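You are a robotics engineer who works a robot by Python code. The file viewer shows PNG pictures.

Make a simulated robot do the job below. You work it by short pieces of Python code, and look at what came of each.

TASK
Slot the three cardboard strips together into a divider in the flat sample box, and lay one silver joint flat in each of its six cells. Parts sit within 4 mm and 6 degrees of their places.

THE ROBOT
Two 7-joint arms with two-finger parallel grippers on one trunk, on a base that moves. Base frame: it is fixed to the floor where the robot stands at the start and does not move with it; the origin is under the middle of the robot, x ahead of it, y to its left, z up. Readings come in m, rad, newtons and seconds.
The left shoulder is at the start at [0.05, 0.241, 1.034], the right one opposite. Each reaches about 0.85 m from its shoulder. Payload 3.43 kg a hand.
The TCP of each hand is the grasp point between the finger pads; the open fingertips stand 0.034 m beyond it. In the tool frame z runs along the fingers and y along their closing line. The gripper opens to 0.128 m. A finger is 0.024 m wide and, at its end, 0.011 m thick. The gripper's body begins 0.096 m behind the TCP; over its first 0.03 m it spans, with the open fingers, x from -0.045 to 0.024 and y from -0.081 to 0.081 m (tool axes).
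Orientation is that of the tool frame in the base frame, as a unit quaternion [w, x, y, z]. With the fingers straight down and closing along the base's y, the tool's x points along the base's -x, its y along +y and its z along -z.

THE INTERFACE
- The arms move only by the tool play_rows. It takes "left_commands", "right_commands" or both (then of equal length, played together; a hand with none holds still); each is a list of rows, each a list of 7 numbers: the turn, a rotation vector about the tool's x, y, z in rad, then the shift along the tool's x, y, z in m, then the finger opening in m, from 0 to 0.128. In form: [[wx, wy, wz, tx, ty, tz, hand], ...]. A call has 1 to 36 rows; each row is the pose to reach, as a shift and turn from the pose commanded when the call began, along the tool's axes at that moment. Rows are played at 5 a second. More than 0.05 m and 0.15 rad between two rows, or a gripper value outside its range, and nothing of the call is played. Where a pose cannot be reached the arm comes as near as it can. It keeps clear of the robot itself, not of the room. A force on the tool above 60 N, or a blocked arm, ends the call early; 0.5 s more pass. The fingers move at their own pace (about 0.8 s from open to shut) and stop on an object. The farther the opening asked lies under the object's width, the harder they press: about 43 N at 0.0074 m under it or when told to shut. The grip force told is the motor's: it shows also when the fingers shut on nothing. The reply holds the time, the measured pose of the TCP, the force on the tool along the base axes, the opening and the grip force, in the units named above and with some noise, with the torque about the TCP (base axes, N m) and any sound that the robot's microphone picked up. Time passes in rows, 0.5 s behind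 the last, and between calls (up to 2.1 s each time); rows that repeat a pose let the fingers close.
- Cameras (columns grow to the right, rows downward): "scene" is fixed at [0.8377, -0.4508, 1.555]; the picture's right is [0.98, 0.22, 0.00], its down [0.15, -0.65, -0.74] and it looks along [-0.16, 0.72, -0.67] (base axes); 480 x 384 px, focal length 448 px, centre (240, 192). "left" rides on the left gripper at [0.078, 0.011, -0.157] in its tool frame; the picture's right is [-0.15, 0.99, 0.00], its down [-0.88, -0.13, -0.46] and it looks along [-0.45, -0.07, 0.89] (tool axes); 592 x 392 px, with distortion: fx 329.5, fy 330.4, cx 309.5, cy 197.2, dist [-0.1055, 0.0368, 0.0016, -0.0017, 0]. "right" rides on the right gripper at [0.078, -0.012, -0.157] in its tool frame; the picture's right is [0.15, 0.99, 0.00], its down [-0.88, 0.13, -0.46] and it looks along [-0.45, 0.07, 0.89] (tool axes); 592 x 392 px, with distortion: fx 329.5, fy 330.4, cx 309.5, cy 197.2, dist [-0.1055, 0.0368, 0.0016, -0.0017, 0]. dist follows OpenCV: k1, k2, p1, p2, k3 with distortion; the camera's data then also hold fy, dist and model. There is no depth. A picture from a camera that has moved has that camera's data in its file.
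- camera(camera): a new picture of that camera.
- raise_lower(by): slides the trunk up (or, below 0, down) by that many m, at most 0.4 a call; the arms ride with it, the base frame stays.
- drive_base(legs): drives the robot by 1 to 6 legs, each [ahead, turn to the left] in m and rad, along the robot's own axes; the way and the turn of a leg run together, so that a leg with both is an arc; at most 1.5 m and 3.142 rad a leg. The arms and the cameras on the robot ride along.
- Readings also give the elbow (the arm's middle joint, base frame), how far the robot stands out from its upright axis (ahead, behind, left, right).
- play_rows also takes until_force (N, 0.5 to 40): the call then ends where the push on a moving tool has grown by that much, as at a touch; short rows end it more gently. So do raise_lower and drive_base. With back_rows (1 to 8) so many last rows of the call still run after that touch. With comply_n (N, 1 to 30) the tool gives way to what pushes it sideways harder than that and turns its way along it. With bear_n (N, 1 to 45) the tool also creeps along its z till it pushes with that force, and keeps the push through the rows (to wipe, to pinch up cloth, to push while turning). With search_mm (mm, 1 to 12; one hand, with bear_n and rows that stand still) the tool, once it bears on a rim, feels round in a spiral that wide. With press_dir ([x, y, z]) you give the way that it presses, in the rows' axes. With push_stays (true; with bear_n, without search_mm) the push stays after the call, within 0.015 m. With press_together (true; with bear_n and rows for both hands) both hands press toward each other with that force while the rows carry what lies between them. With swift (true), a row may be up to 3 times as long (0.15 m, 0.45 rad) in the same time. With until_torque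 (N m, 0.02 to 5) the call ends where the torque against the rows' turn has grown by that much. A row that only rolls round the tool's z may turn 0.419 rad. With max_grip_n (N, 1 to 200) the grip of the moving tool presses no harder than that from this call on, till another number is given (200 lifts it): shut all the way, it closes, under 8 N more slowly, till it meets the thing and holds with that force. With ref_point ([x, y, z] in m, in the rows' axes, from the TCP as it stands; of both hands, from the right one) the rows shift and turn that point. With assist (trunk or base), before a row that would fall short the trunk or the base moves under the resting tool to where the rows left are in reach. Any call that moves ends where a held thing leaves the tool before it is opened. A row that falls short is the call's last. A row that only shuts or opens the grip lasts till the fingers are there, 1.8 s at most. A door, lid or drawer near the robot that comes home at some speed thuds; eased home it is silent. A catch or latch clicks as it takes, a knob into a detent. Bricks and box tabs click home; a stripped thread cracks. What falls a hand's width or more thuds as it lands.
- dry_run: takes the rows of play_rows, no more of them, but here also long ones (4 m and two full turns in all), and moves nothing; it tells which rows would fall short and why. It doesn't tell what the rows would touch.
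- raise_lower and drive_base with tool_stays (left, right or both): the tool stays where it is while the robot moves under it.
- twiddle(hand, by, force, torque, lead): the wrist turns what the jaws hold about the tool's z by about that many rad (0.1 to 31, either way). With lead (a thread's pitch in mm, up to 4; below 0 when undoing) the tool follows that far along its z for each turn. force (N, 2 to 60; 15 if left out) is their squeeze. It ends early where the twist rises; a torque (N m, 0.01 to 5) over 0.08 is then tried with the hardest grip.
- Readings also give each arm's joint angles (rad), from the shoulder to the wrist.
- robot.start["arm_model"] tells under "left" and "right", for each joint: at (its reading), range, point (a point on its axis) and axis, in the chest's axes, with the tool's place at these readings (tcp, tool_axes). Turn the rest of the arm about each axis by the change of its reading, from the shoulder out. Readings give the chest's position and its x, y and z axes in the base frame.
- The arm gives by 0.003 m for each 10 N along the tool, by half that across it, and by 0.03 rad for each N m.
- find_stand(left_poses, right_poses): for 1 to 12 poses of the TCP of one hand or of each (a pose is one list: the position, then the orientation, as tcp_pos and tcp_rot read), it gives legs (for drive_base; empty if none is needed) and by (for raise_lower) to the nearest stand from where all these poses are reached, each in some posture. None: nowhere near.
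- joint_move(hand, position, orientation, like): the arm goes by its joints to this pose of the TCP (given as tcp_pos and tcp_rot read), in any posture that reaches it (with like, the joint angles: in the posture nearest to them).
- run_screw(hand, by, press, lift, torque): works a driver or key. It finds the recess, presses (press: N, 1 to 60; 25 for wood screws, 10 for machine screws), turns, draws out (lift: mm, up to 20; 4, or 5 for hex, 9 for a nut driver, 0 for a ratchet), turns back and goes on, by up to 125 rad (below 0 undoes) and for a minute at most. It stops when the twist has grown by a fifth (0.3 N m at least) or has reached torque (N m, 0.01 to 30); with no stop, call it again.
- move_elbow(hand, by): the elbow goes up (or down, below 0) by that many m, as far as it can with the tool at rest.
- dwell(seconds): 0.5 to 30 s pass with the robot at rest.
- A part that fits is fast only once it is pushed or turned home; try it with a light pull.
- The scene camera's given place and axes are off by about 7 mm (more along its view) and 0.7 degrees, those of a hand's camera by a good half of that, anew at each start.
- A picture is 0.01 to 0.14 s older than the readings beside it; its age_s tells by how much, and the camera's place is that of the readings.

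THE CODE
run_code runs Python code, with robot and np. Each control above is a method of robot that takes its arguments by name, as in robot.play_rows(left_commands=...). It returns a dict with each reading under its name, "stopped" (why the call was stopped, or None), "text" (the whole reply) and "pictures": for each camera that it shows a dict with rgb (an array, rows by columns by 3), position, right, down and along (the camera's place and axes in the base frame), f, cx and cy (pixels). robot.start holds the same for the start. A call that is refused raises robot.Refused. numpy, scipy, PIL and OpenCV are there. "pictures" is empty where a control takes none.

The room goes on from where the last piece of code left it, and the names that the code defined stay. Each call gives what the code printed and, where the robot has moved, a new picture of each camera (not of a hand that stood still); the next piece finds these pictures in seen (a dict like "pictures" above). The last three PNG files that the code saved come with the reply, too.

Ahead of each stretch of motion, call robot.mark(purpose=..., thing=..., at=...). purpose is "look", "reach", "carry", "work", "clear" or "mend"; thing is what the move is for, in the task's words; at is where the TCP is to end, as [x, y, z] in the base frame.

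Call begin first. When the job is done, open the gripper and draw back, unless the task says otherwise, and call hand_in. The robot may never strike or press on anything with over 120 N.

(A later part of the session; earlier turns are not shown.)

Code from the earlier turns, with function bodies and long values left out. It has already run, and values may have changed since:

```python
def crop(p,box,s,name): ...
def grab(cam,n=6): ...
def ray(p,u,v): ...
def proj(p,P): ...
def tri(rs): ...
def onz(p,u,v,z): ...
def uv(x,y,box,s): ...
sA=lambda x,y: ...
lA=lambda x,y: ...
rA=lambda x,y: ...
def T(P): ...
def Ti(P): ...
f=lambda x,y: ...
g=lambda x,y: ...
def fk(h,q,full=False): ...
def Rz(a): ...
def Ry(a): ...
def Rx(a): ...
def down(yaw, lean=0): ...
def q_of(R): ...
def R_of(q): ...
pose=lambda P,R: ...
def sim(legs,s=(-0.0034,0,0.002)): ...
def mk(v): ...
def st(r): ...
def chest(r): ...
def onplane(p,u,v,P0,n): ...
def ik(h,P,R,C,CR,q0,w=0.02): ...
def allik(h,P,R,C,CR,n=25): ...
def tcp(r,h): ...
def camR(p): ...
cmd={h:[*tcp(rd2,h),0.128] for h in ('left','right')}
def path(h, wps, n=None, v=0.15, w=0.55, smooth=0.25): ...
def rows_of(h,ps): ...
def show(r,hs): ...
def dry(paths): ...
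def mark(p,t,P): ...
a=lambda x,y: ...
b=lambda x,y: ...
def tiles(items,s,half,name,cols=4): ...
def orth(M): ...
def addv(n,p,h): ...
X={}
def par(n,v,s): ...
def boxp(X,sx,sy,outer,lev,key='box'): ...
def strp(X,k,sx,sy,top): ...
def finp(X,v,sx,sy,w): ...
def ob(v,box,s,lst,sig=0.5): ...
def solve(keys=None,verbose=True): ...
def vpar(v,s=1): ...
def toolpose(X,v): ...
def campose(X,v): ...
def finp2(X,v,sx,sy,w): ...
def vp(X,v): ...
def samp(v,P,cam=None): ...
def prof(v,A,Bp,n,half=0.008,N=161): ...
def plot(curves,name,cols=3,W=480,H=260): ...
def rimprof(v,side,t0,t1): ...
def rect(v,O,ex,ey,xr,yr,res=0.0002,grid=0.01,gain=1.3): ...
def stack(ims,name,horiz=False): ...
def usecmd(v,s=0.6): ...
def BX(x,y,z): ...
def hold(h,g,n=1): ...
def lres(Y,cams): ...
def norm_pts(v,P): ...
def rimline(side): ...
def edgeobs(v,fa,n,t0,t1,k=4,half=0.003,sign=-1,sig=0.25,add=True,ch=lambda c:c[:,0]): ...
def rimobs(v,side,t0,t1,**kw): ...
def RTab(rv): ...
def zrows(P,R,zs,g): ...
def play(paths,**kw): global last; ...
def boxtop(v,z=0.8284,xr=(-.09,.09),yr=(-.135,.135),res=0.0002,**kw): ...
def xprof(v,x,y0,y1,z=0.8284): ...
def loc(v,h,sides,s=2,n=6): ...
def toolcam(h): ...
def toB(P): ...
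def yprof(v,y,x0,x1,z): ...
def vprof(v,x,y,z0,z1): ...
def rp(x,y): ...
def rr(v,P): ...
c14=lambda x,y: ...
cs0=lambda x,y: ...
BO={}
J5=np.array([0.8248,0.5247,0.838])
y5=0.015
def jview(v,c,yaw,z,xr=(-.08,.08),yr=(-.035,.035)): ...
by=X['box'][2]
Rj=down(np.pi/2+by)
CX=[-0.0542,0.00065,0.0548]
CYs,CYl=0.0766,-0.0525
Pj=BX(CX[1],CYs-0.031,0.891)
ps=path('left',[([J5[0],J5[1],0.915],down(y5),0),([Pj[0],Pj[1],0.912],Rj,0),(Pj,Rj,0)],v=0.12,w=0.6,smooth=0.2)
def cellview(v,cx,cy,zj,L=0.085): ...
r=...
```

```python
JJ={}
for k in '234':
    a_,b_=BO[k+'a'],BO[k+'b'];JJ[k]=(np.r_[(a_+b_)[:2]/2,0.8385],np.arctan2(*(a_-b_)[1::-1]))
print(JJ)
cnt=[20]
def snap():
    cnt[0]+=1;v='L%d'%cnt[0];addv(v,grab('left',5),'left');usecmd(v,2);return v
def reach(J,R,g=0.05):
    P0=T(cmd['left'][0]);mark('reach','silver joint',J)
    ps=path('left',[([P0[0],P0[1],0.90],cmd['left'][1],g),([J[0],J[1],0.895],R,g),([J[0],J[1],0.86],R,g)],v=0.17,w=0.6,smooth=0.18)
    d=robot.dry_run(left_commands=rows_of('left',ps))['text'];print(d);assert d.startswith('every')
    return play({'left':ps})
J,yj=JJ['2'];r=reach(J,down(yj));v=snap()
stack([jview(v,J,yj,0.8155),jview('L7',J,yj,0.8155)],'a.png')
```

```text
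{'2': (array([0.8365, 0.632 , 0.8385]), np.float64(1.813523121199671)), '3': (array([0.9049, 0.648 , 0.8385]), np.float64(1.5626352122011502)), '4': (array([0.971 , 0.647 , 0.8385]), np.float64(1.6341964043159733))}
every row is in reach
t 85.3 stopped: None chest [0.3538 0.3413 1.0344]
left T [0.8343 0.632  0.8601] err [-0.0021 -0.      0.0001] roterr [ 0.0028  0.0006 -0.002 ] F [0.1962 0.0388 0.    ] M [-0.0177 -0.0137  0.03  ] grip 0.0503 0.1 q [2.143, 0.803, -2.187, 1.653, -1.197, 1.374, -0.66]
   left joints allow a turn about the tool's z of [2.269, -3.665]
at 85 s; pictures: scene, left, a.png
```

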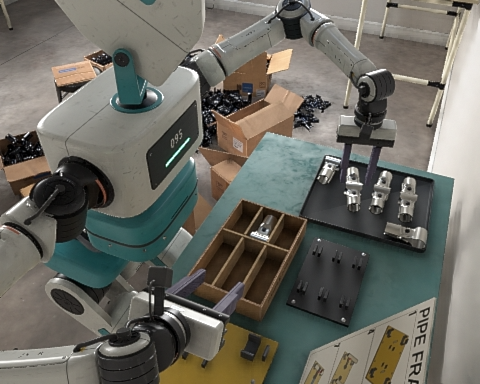

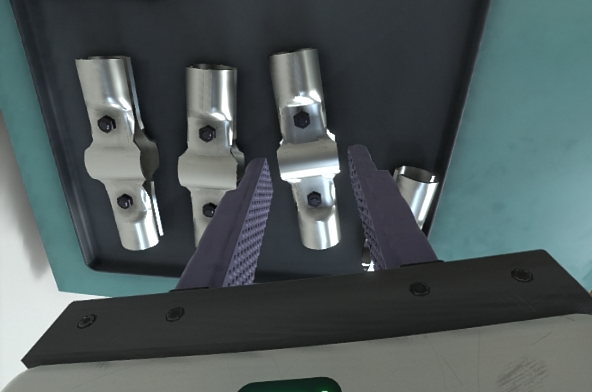

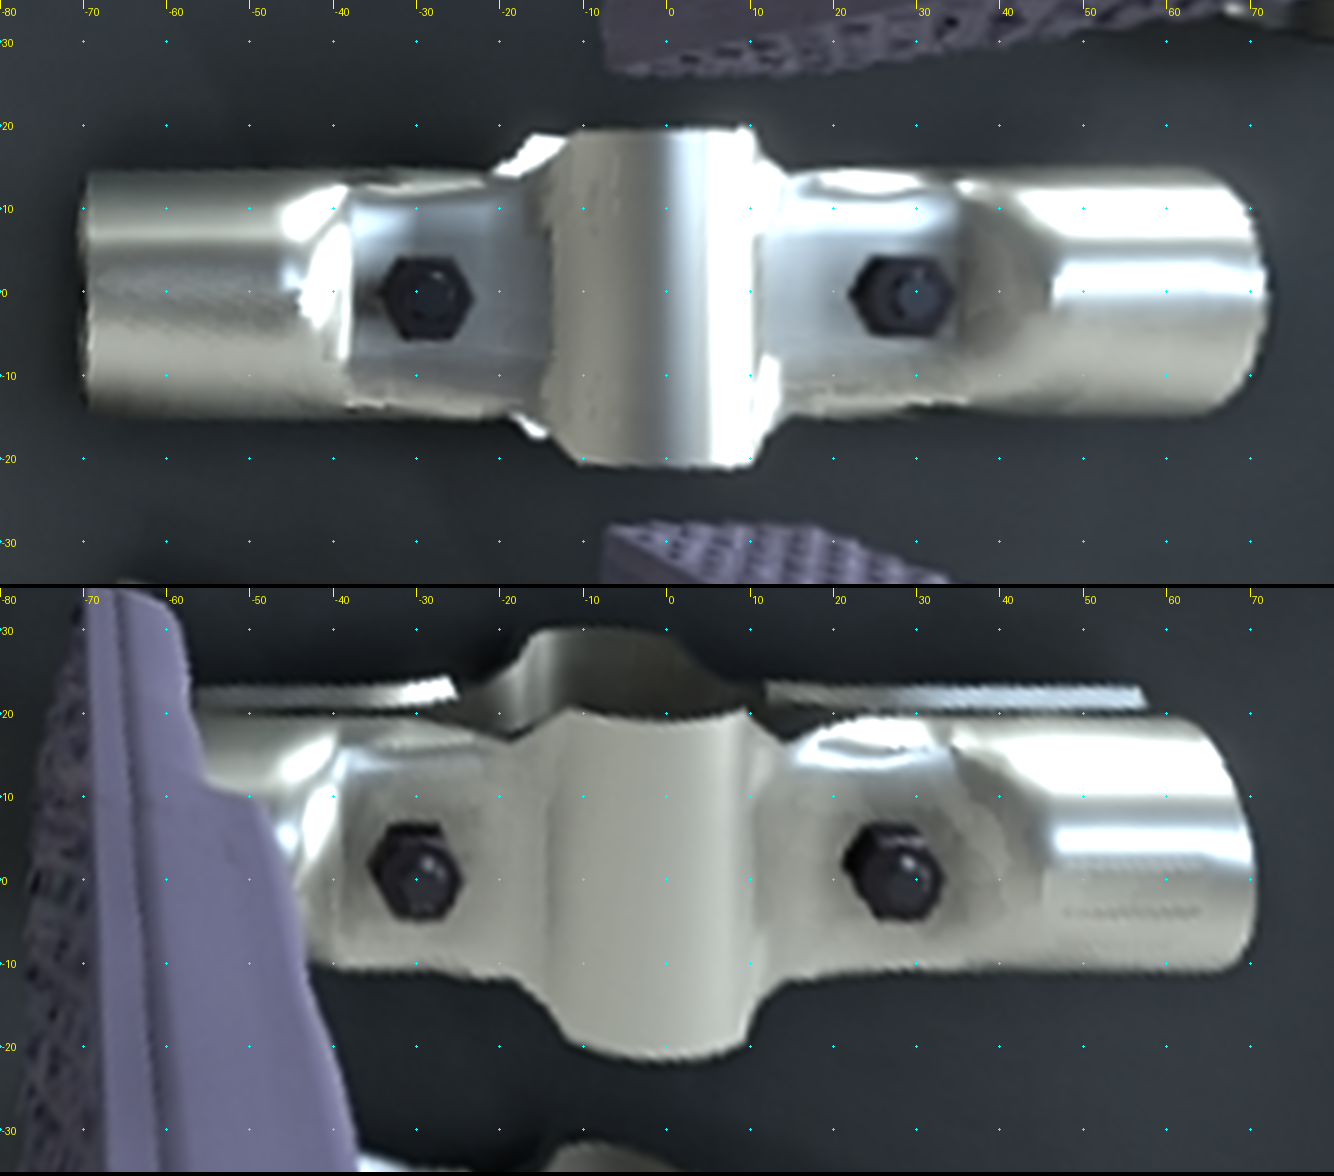

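```python
def pick(J,R):
    r=play({'left':path('left',[(J,R,.05)],v=0.04)})
    r=play({'left':hold('left',0.0)})
    assert 0.037<r['left_grip_width']<0.041
def carry(P,R):
    P0=T(cmd['left'][0]);mark('carry','silver joint',[P[0],P[1],P[2]-0.027])
    ps=path('left',[([P0[0],P0[1],0.918],cmd['left'][1],0),([P[0],P[1],0.914],R,0),(P,R,0)],v=0.15,w=0.6,smooth=0.16)
    d=robot.dry_run(left_commands=rows_of('left',ps))['text'];print(d);assert d.startswith('every')
    r=play({'left':ps});print(T(r['left_elbow']));return r
J=J+Rz(yj)@np.array([.0007,-.0006,0]);pick(J,down(yj))
Pj=BX(CX[0],CYl,0.891);r=carry(Pj,Rj);v=snap()
cellview(v,CX[0],CYl,0.8155+0.0525)
```

```text
t 86.7 stopped: None chest [0.3539 0.3412 1.0348]
left T [0.8357 0.6334 0.8375] err [-0.0012  0.0005 -0.001 ] roterr [ 0.0028  0.0006 -0.002 ] F [-0.9207  0.5313  0.4   ] M [ 0.0489 -0.0413  0.02  ] grip 0.0503 0.1 q [2.065, 0.826, -2.138, 1.663, -1.258, 1.363, -0.641]
   left joints allow a turn about the tool's z of [2.269, -3.665]
t 88.0 stopped: None chest [0.3539 0.3412 1.0348]
left T [0.8358 0.6335 0.8376] err [-0.0011  0.0006 -0.0009] roterr [ 0.0028  0.0006 -0.002 ] F [-0.2749 -0.1564  0.5   ] M [-0.0019  0.0098  0.05  ] grip 0.0395 43.0 q [2.065, 0.826, -2.138, 1.662, -1.257, 1.363, -0.642]
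   left_mean force [0.23, 0.07, -0.07]
   right_mean force [-0.12, 0.16, 0.23]
   left joints allow a turn about the tool's z of [2.269, -3.665]
every row is in reach
t 92.4 stopped: None chest [0.354  0.3412 1.035 ]
left T [0.6215 0.2696 0.8906] err [ 0.0007  0.     -0.0004] roterr [-0.0017  0.0041  0.0047] F [-0.3331  0.1379 -1.9   ] M [-0.0216  0.0059 -0.04  ] grip 0.0395 42.4 q [2.243, -0.049, -1.773, 1.864, -0.949, 1.201, 0.099]
   left joints allow a turn about the tool's z of [3.316, -2.094]
[0.6474 0.5525 1.2214]
at 92 s; pictures: scene, left, a.png
```

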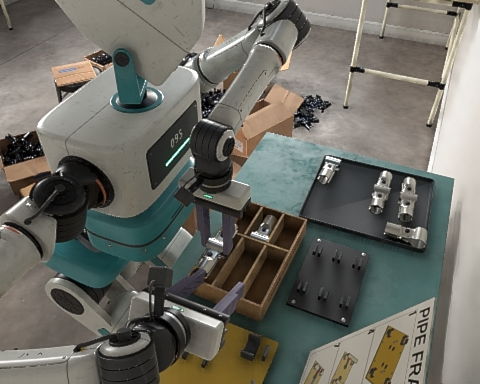

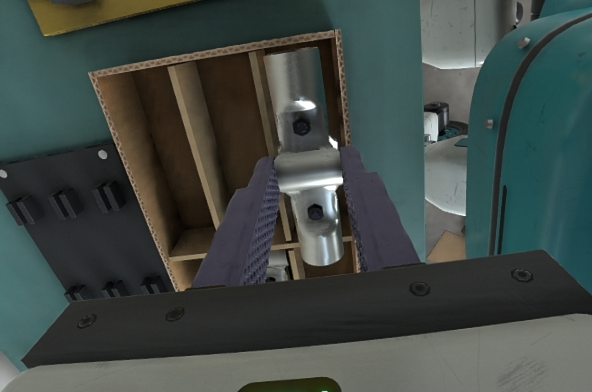

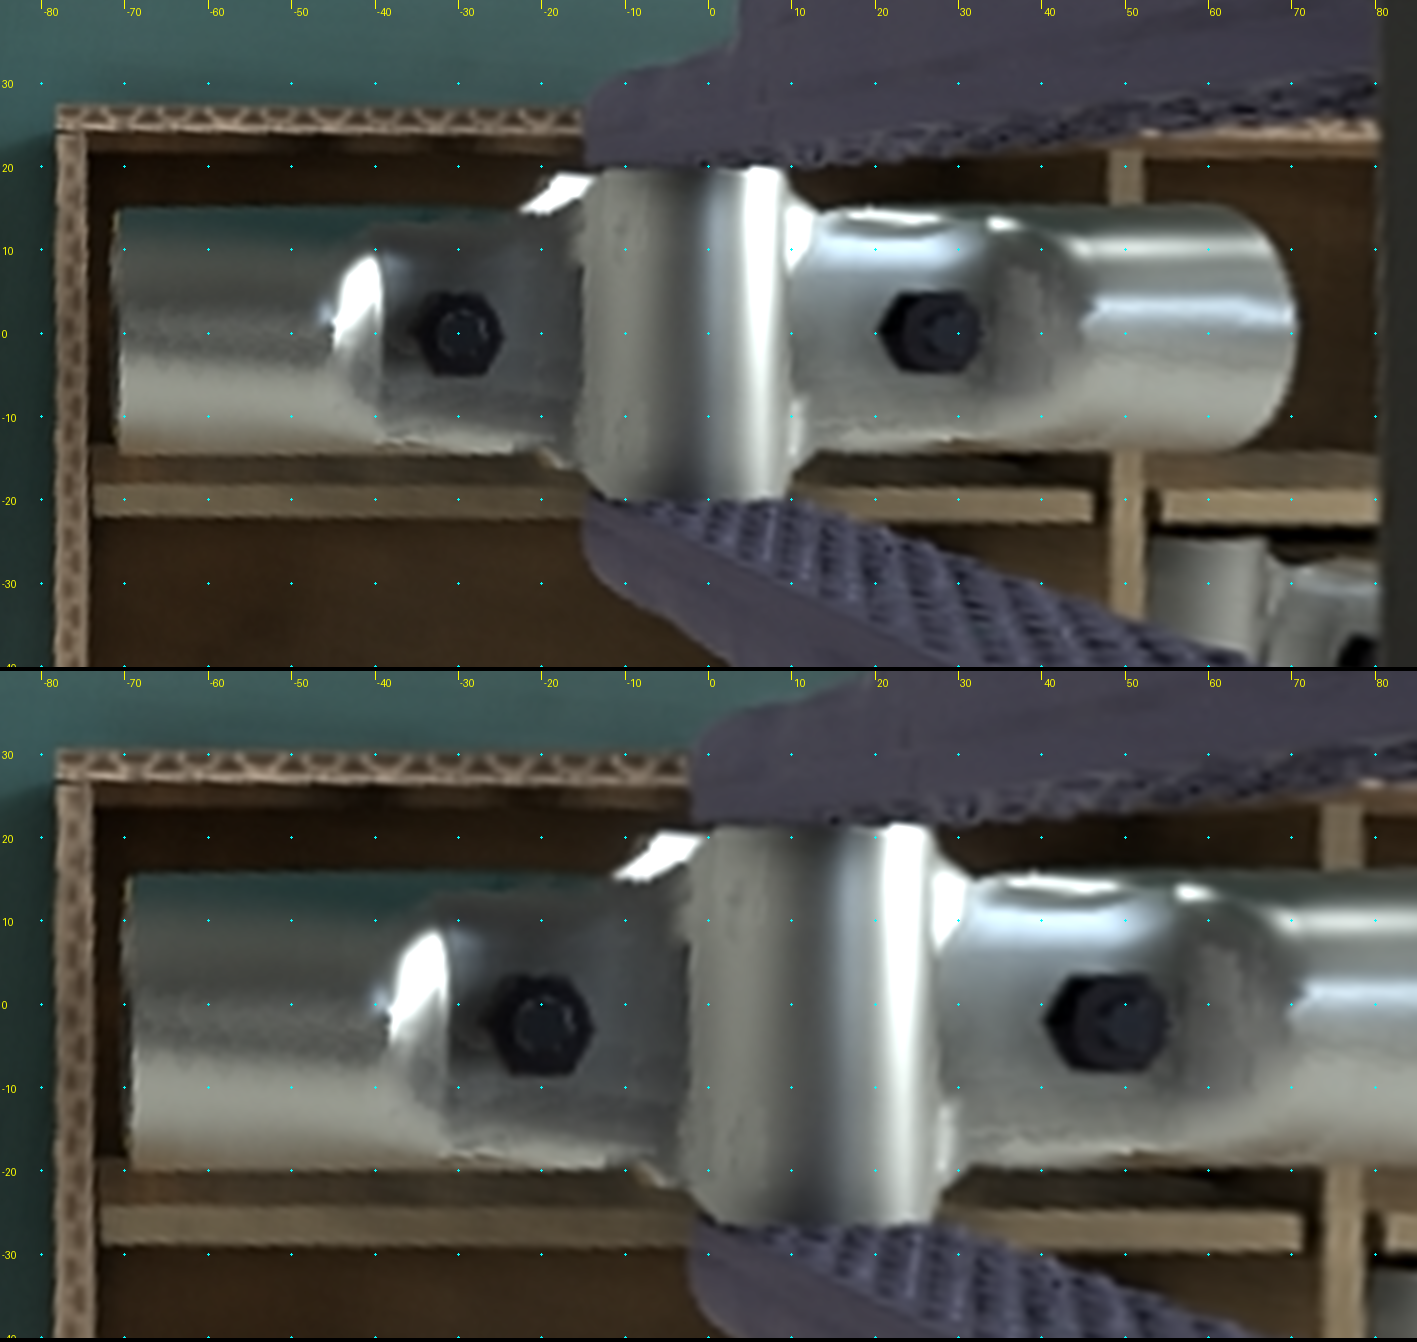

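```python
def place(P,R,z=0.865):
    r=play({'left':path('left',[([P[0],P[1],z],R,0)],v=0.025)},until_force=3.5)
    assert not r['stopped']
    mark('clear','silver joint',[P[0],P[1],0.89])
    return play({'left':hold('left',0.05)})
r=place(Pj+[-.0006,0,0],Rj);v=snap();cellview(v,CX[0],CYl,0.816)
```

```text
t 94.3 stopped: None chest [0.3539 0.3412 1.035 ]
left T [0.6204 0.2697 0.8639] err [ 0.0002  0.0001 -0.0011] roterr [-0.0017  0.0041  0.0047] F [-0.0797 -0.6274 -1.7   ] M [0.0157 0.0235 0.    ] grip 0.0395 42.5 q [2.211, -0.073, -1.817, 1.89, -0.998, 1.145, 0.127]
   left joints allow a turn about the tool's z of [3.316, -2.094]
t 94.8 stopped: None chest [0.3538 0.3413 1.035 ]
left T [0.6199 0.2701 0.8639] err [-0.0002  0.0005 -0.0011] roterr [-0.0017  0.0041  0.0047] F [0.1787 1.1567 0.5   ] M [-0.0156  0.0275 -0.01  ] grip 0.0503 0.0 q [2.211, -0.075, -1.815, 1.89, -0.997, 1.145, 0.129]
   left_mean force [0.35, 0.02, -0.49]
   right_mean force [-0.12, -0.03, 0.23]
   left joints allow a turn about the tool's z of [3.316, -2.094]
at 95 s; pictures: scene, left, a.png
```

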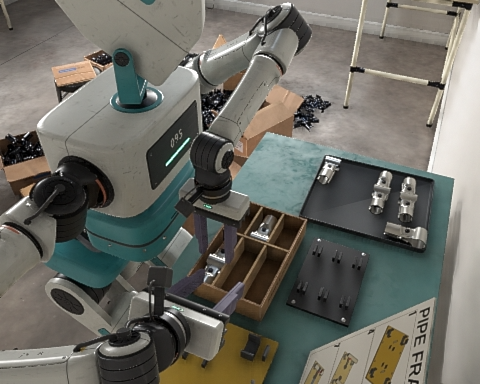

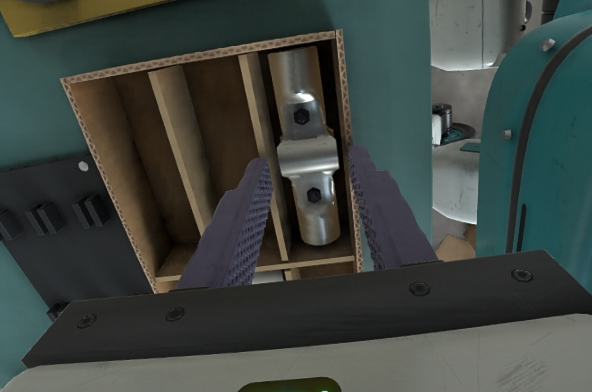

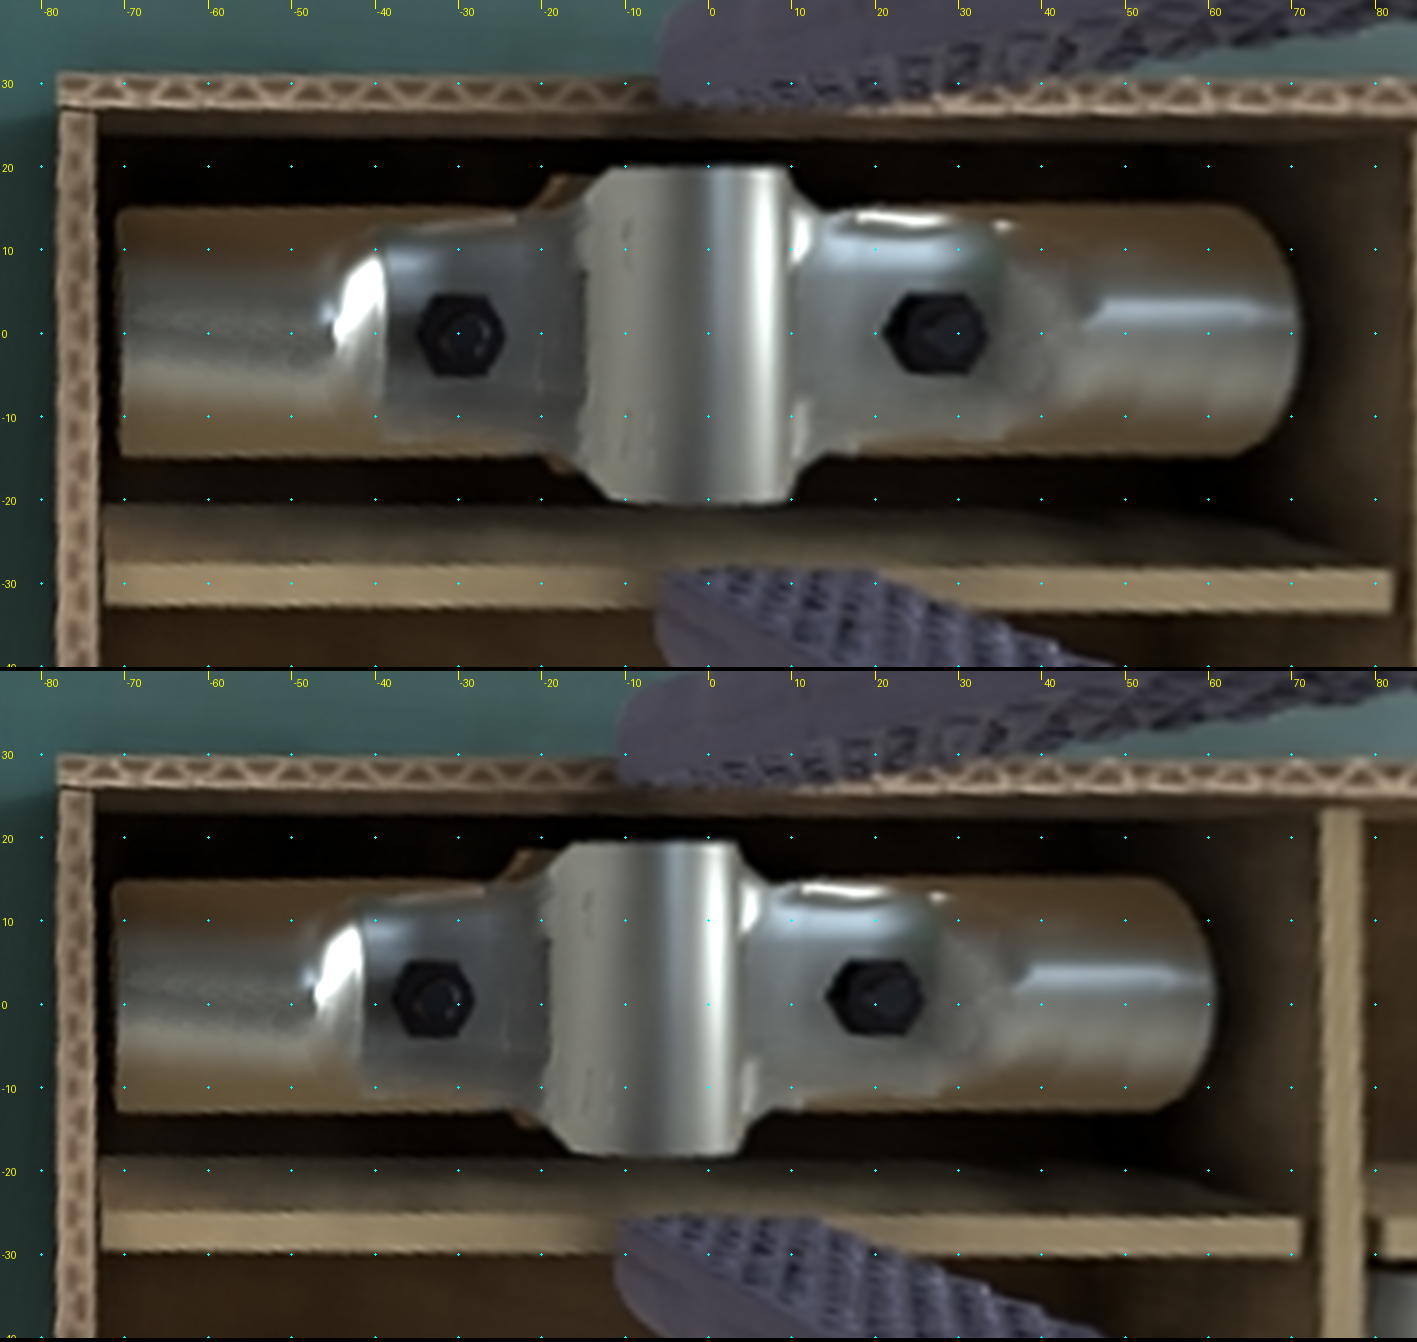

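```python
J,yj=JJ['3'];J=J+[.0005,.0005,0];r=reach(J,down(yj));v=snap()
J1=np.array([0.7595,0.7133,0.8385]);y1=np.pi/2-0.062
stack([jview(v,J,yj,0.8155),jview(v,JJ['4'][0],JJ['4'][1],0.8155),jview(v,J1,y1,0.8155,(-.1,.04)),jview('L2',J1,y1,0.8155,(-.1,.04))],'a.png')
```

```text
every row is in reach
t 99.0 stopped: None chest [0.3538 0.3413 1.0347]
left T [0.9047 0.6488 0.859 ] err [-0.0006  0.0003 -0.001 ] roterr [ 0.0003 -0.0028 -0.0018] F [ 0.607  -0.4915 -1.1   ] M [ 0.0019 -0.0098  0.02  ] grip 0.0503 0.0 q [1.967, 0.682, -2.051, 1.278, -1.215, 1.456, -1.1]
   left joints allow a turn about the tool's z of [1.92, -4.189]
at 99 s; pictures: scene, left
```

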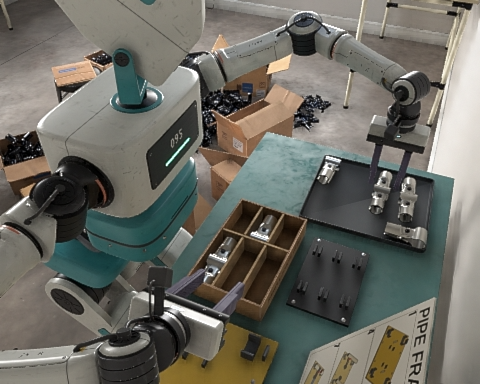

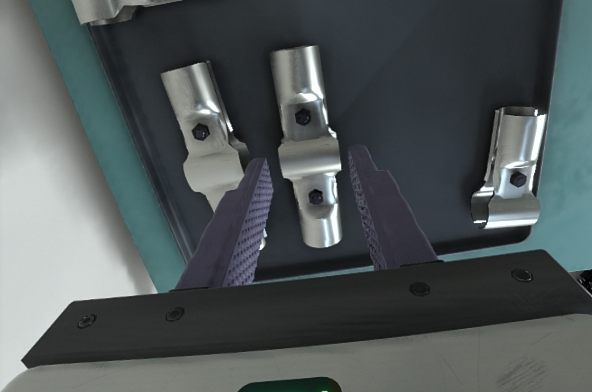

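```python
stack([jview(v,J,yj,0.8155),jview(v,JJ['4'][0],JJ['4'][1],0.8155)],'a.png');stack([jview(v,J1,y1,0.8155,(-.1,.04)),jview('L2',J1,y1,0.8155,(-.1,.04))],'b.png')
```

```text
at 99 s; pictures: a.png, b.png
```

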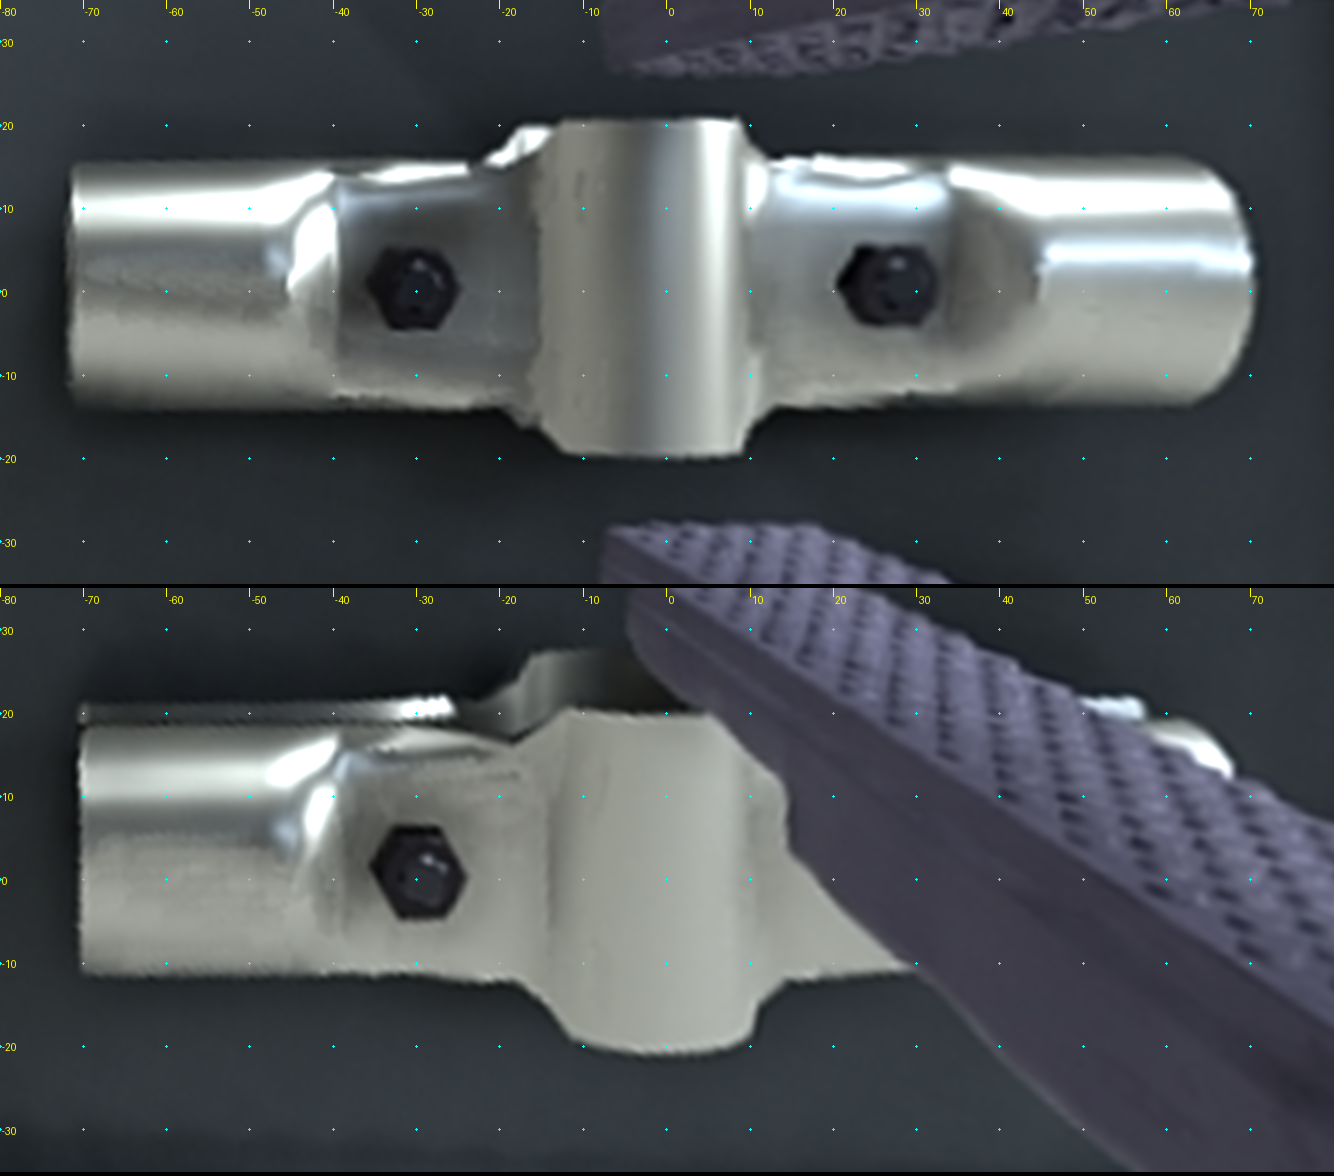

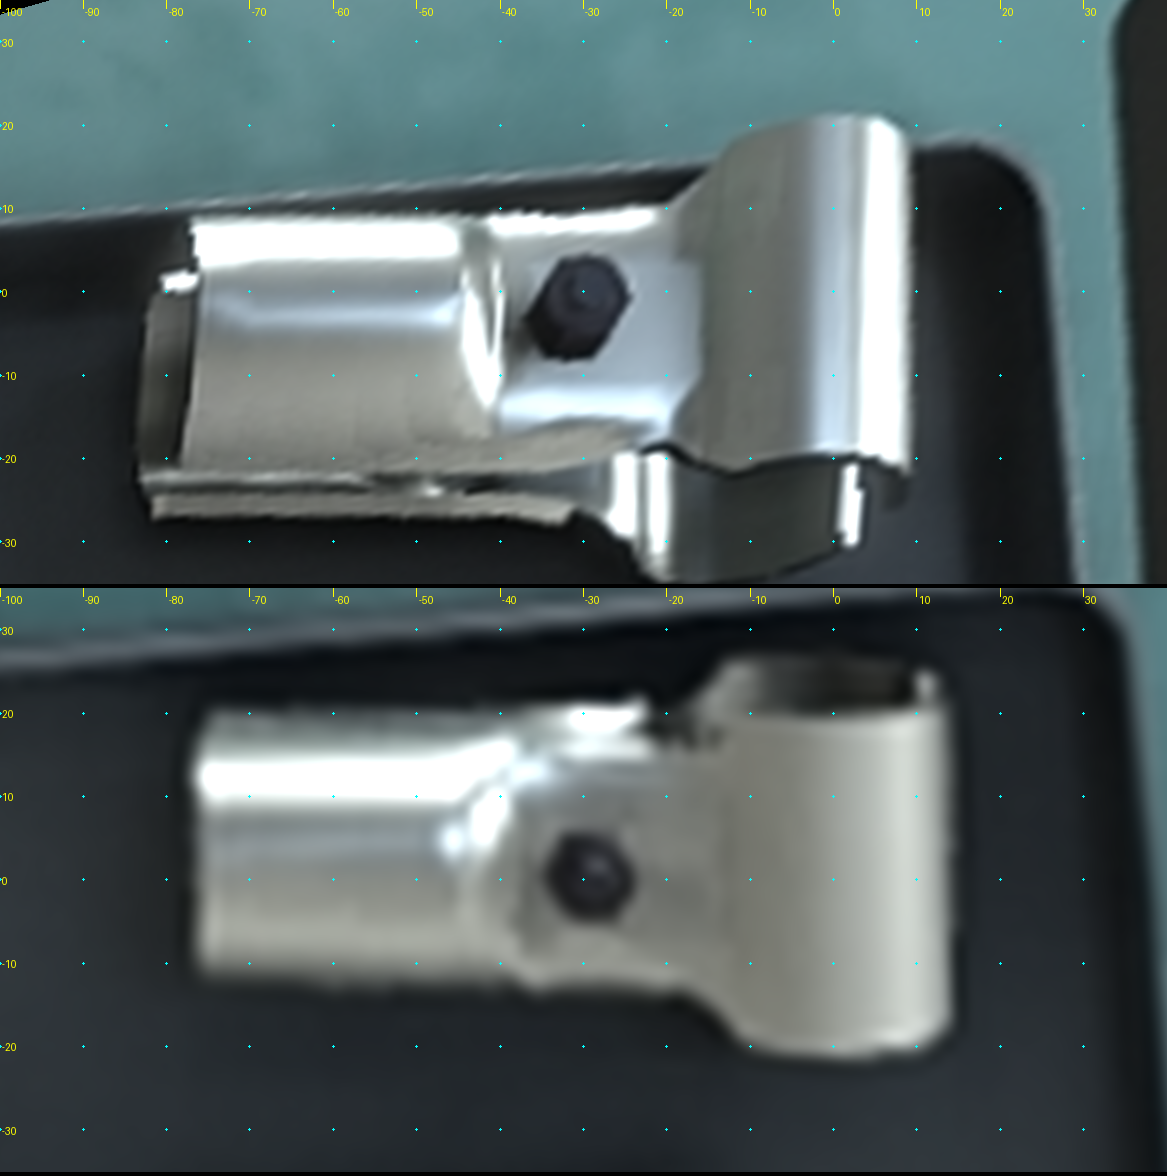

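```python
J=J+Rz(yj)@np.array([-.0007,.0005,0]);pick(J,down(yj+0.005))
Pj=BX(CX[1],CYl,0.891);r=carry(Pj,Rj);v=snap()
cellview(v,CX[1],CYl,0.8155+0.0525)
```

```text
t 100.2 stopped: None chest [0.3539 0.3412 1.0342]
left T [0.9049 0.6472 0.8384] err [ 0.0001 -0.0006 -0.0001] roterr [ 0.0015 -0.0013  0.0004] F [-0.2749 -0.1564  0.2   ] M [-0.0177 -0.0137 -0.04  ] grip 0.0503 0.0 q [1.951, 0.681, -2.087, 1.3, -1.215, 1.4, -1.08]
   left joints allow a turn about the tool's z of [1.92, -4.189]
t 101.7 stopped: None chest [0.3539 0.3412 1.0342]
left T [0.9051 0.6473 0.8384] err [ 0.0003 -0.0004 -0.0001] roterr [ 0.0015 -0.0013  0.0017] F [0.472  0.7051 0.3   ] M [-0.0058  0.0294  0.    ] grip 0.0394 42.8 q [1.951, 0.681, -2.087, 1.297, -1.215, 1.401, -1.082]
   left_mean force [0.19, -0.1, 0.11]
   right_mean force [0.16, -0.19, 0.23]
   left joints allow a turn about the tool's z of [1.92, -4.189]
every row is in reach
t 106.3 stopped: None chest [0.354  0.3412 1.035 ]
left T [0.6763 0.2683 0.8902] err [ 0.0007  0.0008 -0.0008] roterr [-0.003   0.0026  0.0019] F [-0.4312  0.1185 -1.5   ] M [ 0.0119  0.0431 -0.03  ] grip 0.0394 42.7 q [2.183, -0.042, -1.824, 1.714, -0.969, 1.258, -0.049]
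   left joints allow a turn about the tool's z of [3.142, -2.618]
[0.6551 0.5552 1.21  ]
at 106 s; pictures: scene, left, a.png
```

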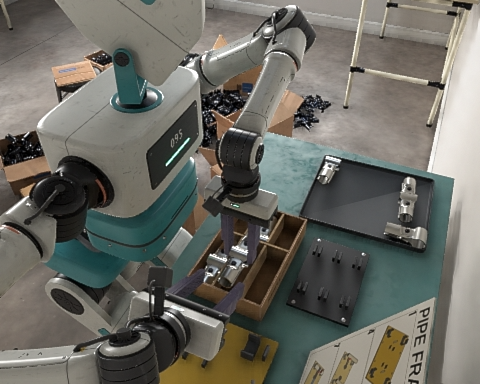

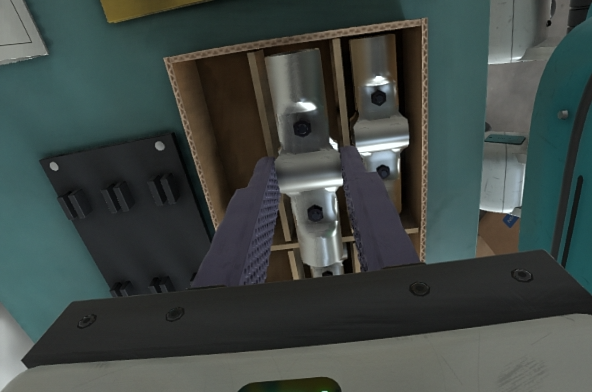

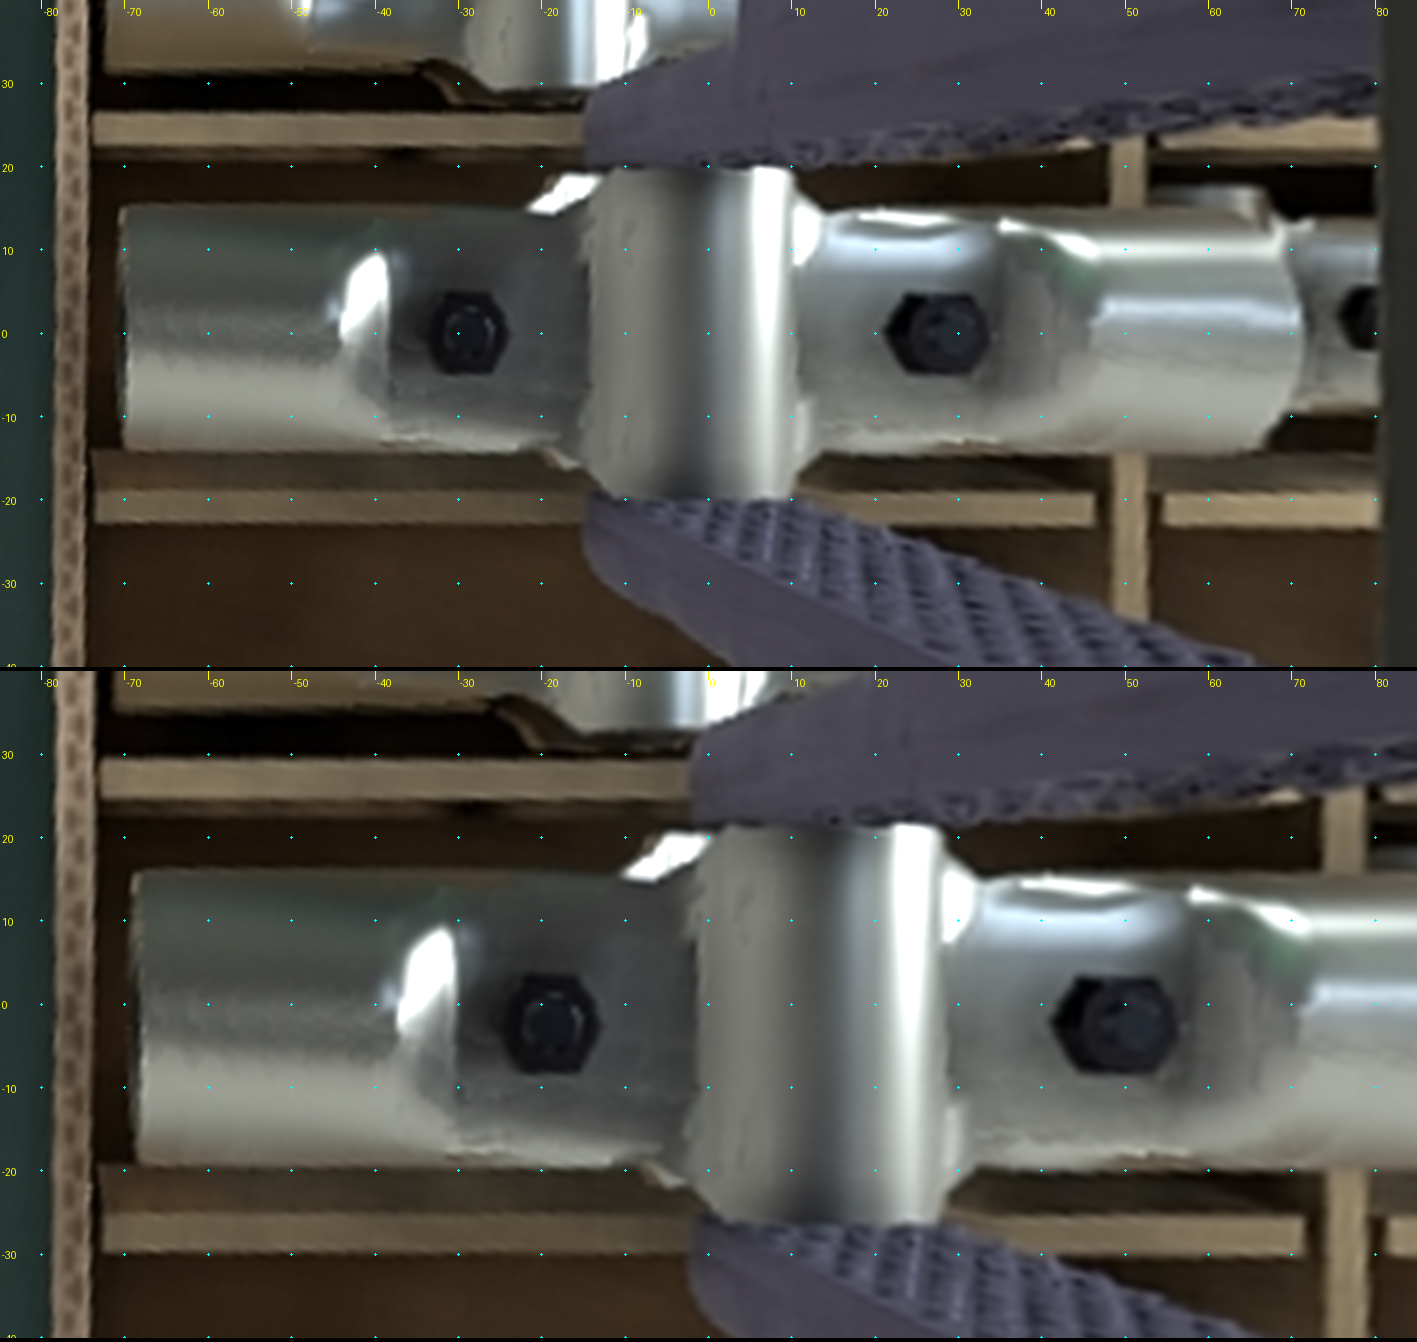

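```python
r=place(Pj+[0,-.0004,0],Rj,0.864);v=snap();cellview(v,CX[1],CYl,0.816)
J,yj=JJ['4'];r=reach(J,down(yj));v=snap()
jview(v,J,yj,0.8155).save('b.png')
J6=np.array([1.0138,0.521,0.8385]);y6=-0.055
jview('L2',J6,y6,0.8155,(-.1,.04)).save('c.png')
```

```text
t 108.2 stopped: None chest [0.354  0.3412 1.035 ]
left T [0.6763 0.2672 0.8631] err [ 0.0007  0.0001 -0.0009] roterr [-0.0017  0.0041  0.0019] F [ 0.1001  1.0392 -2.7   ] M [0.0177 0.0137 0.    ] grip 0.0394 43.3 q [2.143, -0.061, -1.864, 1.731, -1.014, 1.204, -0.028]
   left joints allow a turn about the tool's z of [3.142, -2.443]
t 109.0 stopped: None chest [0.3539 0.3412 1.035 ]
left T [0.6762 0.2672 0.8631] err [ 0.0006  0.     -0.0009] roterr [-0.0017  0.0041  0.0019] F [ 0.0388 -0.1962 -0.3   ] M [-0.051   0.0001  0.02  ] grip 0.0503 0.1 q [2.143, -0.061, -1.864, 1.731, -1.014, 1.204, -0.028]
   left_mean force [0.04, -0.23, -0.7]
   right_mean force [-0.13, -0.02, 0.16]
   left joints allow a turn about the tool's z of [3.142, -2.443]
every row is in reach
t 113.2 stopped: None chest [0.3536 0.3419 1.0347]
left T [0.9706 0.6465 0.8593] err [-0.0004 -0.0005 -0.0007] roterr [ 0.0032 -0.0024  0.0004] F [ 0.0388 -0.1962  0.5   ] M [-0.0157 -0.0235  0.    ] grip 0.0503 0.0 q [1.843, 0.447, -2.019, 0.798, -1.169, 1.517, -1.243]
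   left joints allow a turn about the tool's z of [1.745, -4.363]
at 113 s; pictures: scene, left, a.png, b.png, c.png
```

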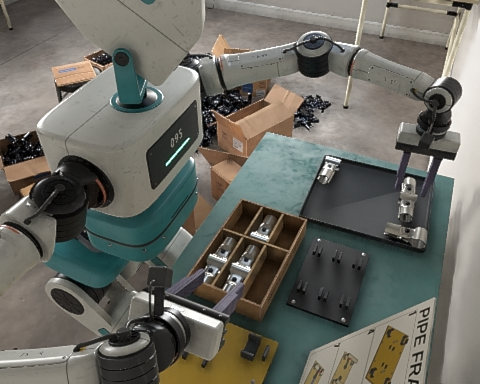

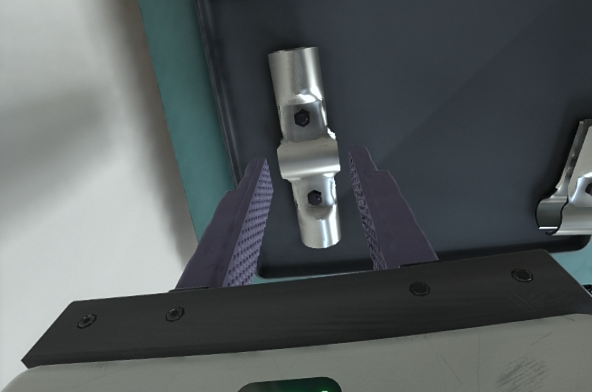

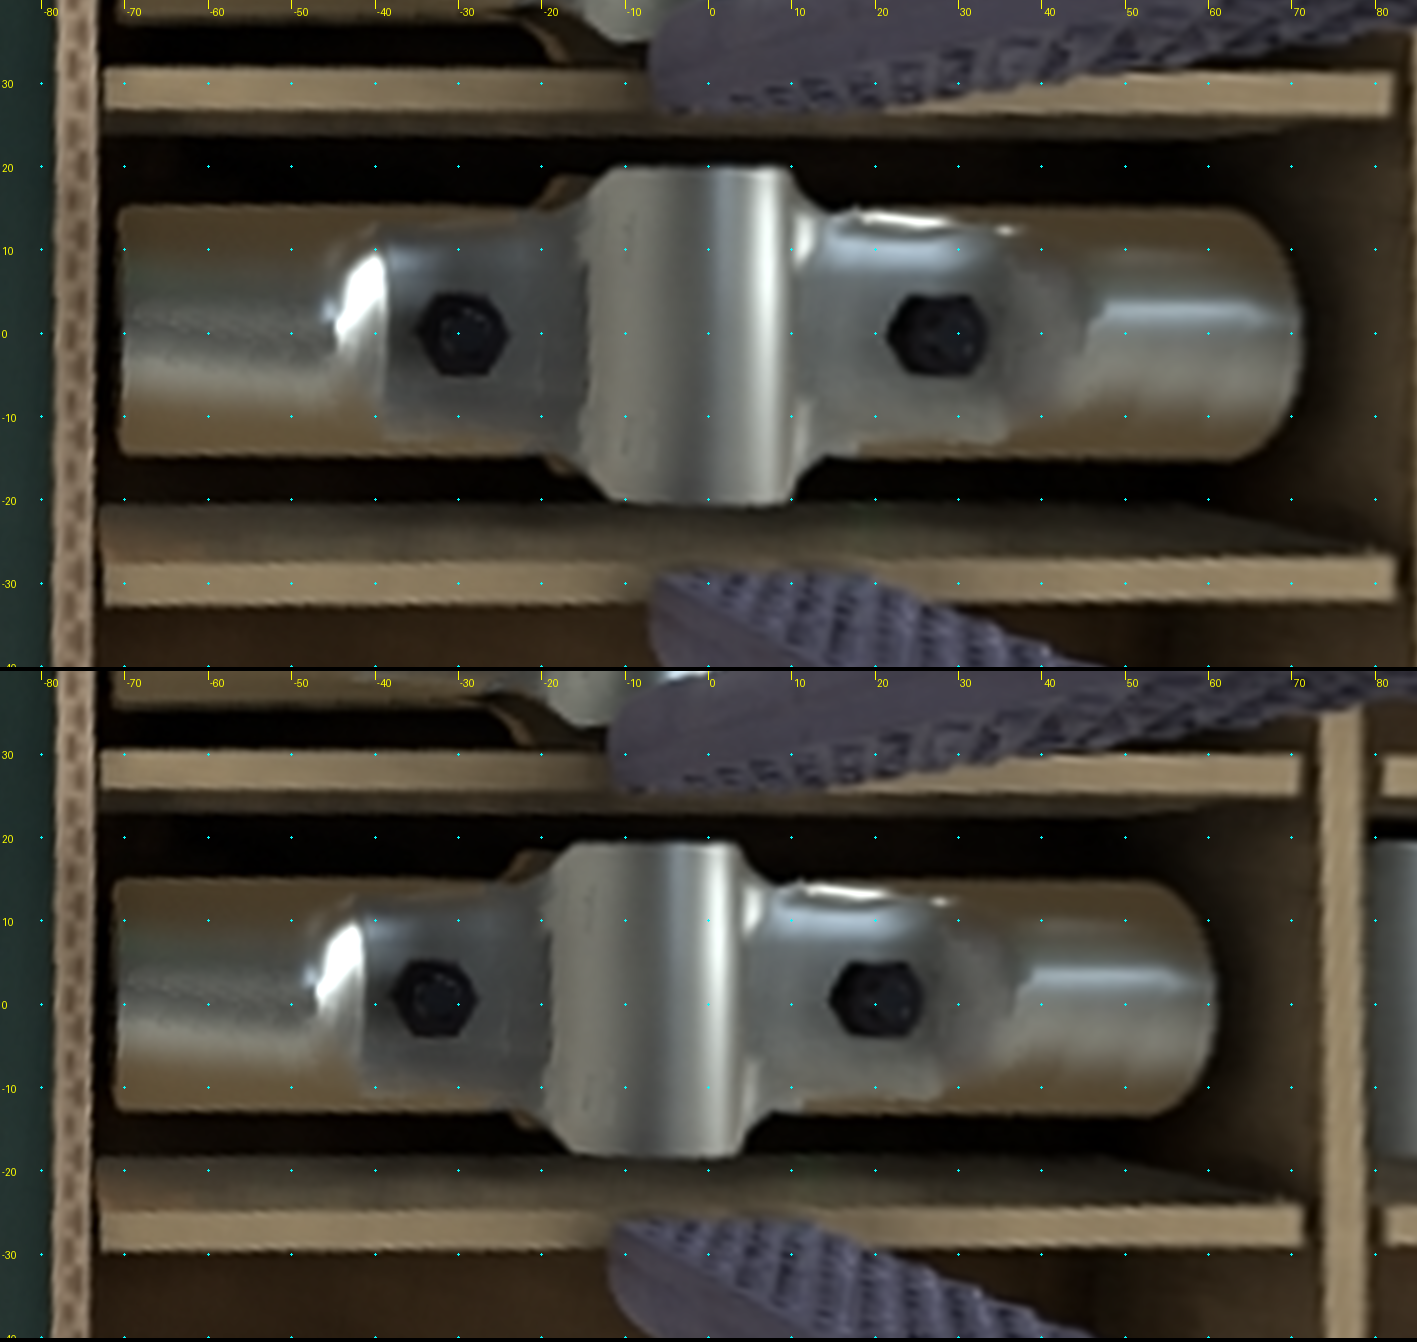

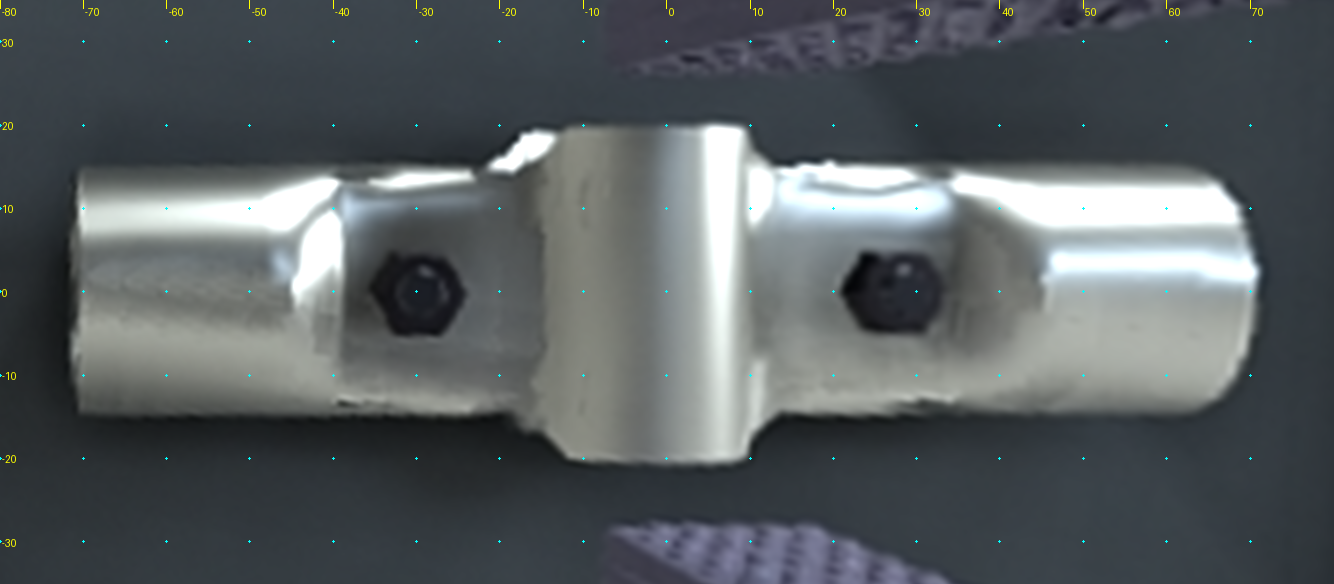

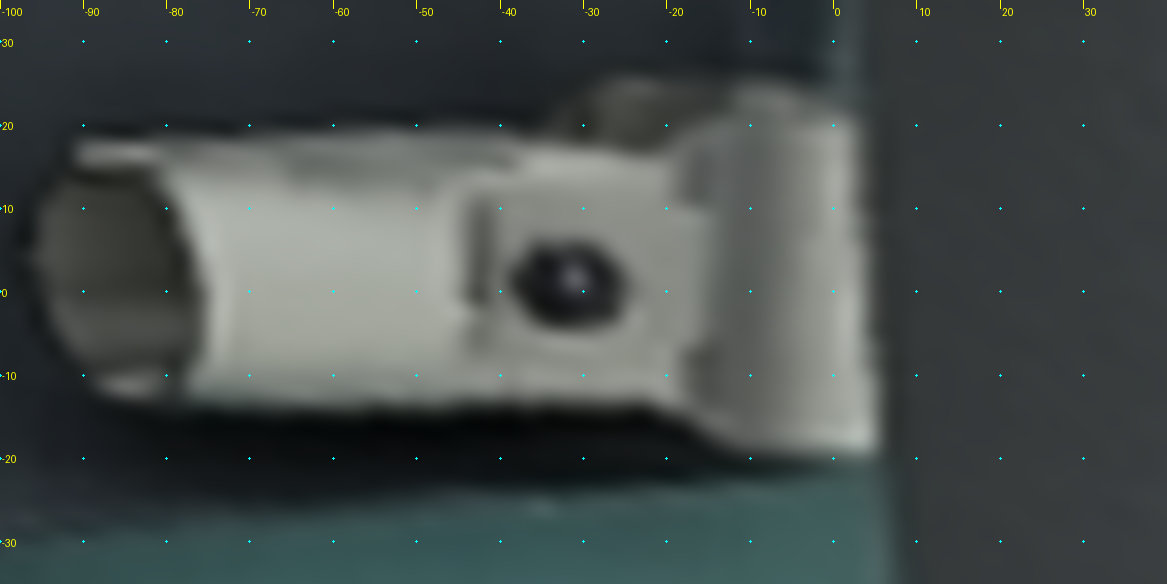

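```python
pick(J+[0.0002,-0.0001,0],down(yj))
Pj=BX(CX[2],CYl,0.891);r=carry(Pj,Rj);v=snap()
cellview(v,CX[2],CYl,0.8155+0.0525)
```

```text
t 114.5 stopped: None chest [0.3537 0.3418 1.0345]
left T [0.971  0.6459 0.8376] err [-0.0003 -0.0011 -0.0009] roterr [ 0.0032 -0.0024  0.0004] F [-0.7061 -0.0379 -0.6   ] M [-0.0019  0.0098 -0.02  ] grip 0.0503 0.0 q [1.826, 0.447, -2.061, 0.815, -1.148, 1.464, -1.239]
   left joints allow a turn about the tool's z of [1.745, -4.363]
t 115.6 stopped: None chest [0.3537 0.3418 1.0344]
left T [0.9706 0.646  0.8375] err [-0.0006 -0.0009 -0.001 ] roterr [ 0.0032 -0.0024  0.0004] F [-0.9013  0.4332  0.4   ] M [ 0.0313 -0.055   0.03  ] grip 0.0392 43.0 q [1.826, 0.447, -2.061, 0.817, -1.148, 1.464, -1.239]
   left_mean force [-0.21, 0.18, 0.1]
   right_mean force [0.15, -0.05, -0.11]
   left joints allow a turn about the tool's z of [1.745, -4.363]
every row is in reach
t 120.3 stopped: None chest [0.3537 0.3418 1.0343]
left T [0.7295 0.2661 0.8912] err [-0.0002  0.0006  0.0002] roterr [-0.0046  0.0039  0.0019] F [-0.6284 -0.4302 -2.5   ] M [-0.0058  0.0294 -0.03  ] grip 0.0392 42.6 q [2.124, -0.052, -1.862, 1.532, -0.981, 1.312, -0.202]
   left joints allow a turn about the tool's z of [2.967, -2.443]
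[0.6656 0.5528 1.189 ]
at 120 s; pictures: scene, left, a.png
```

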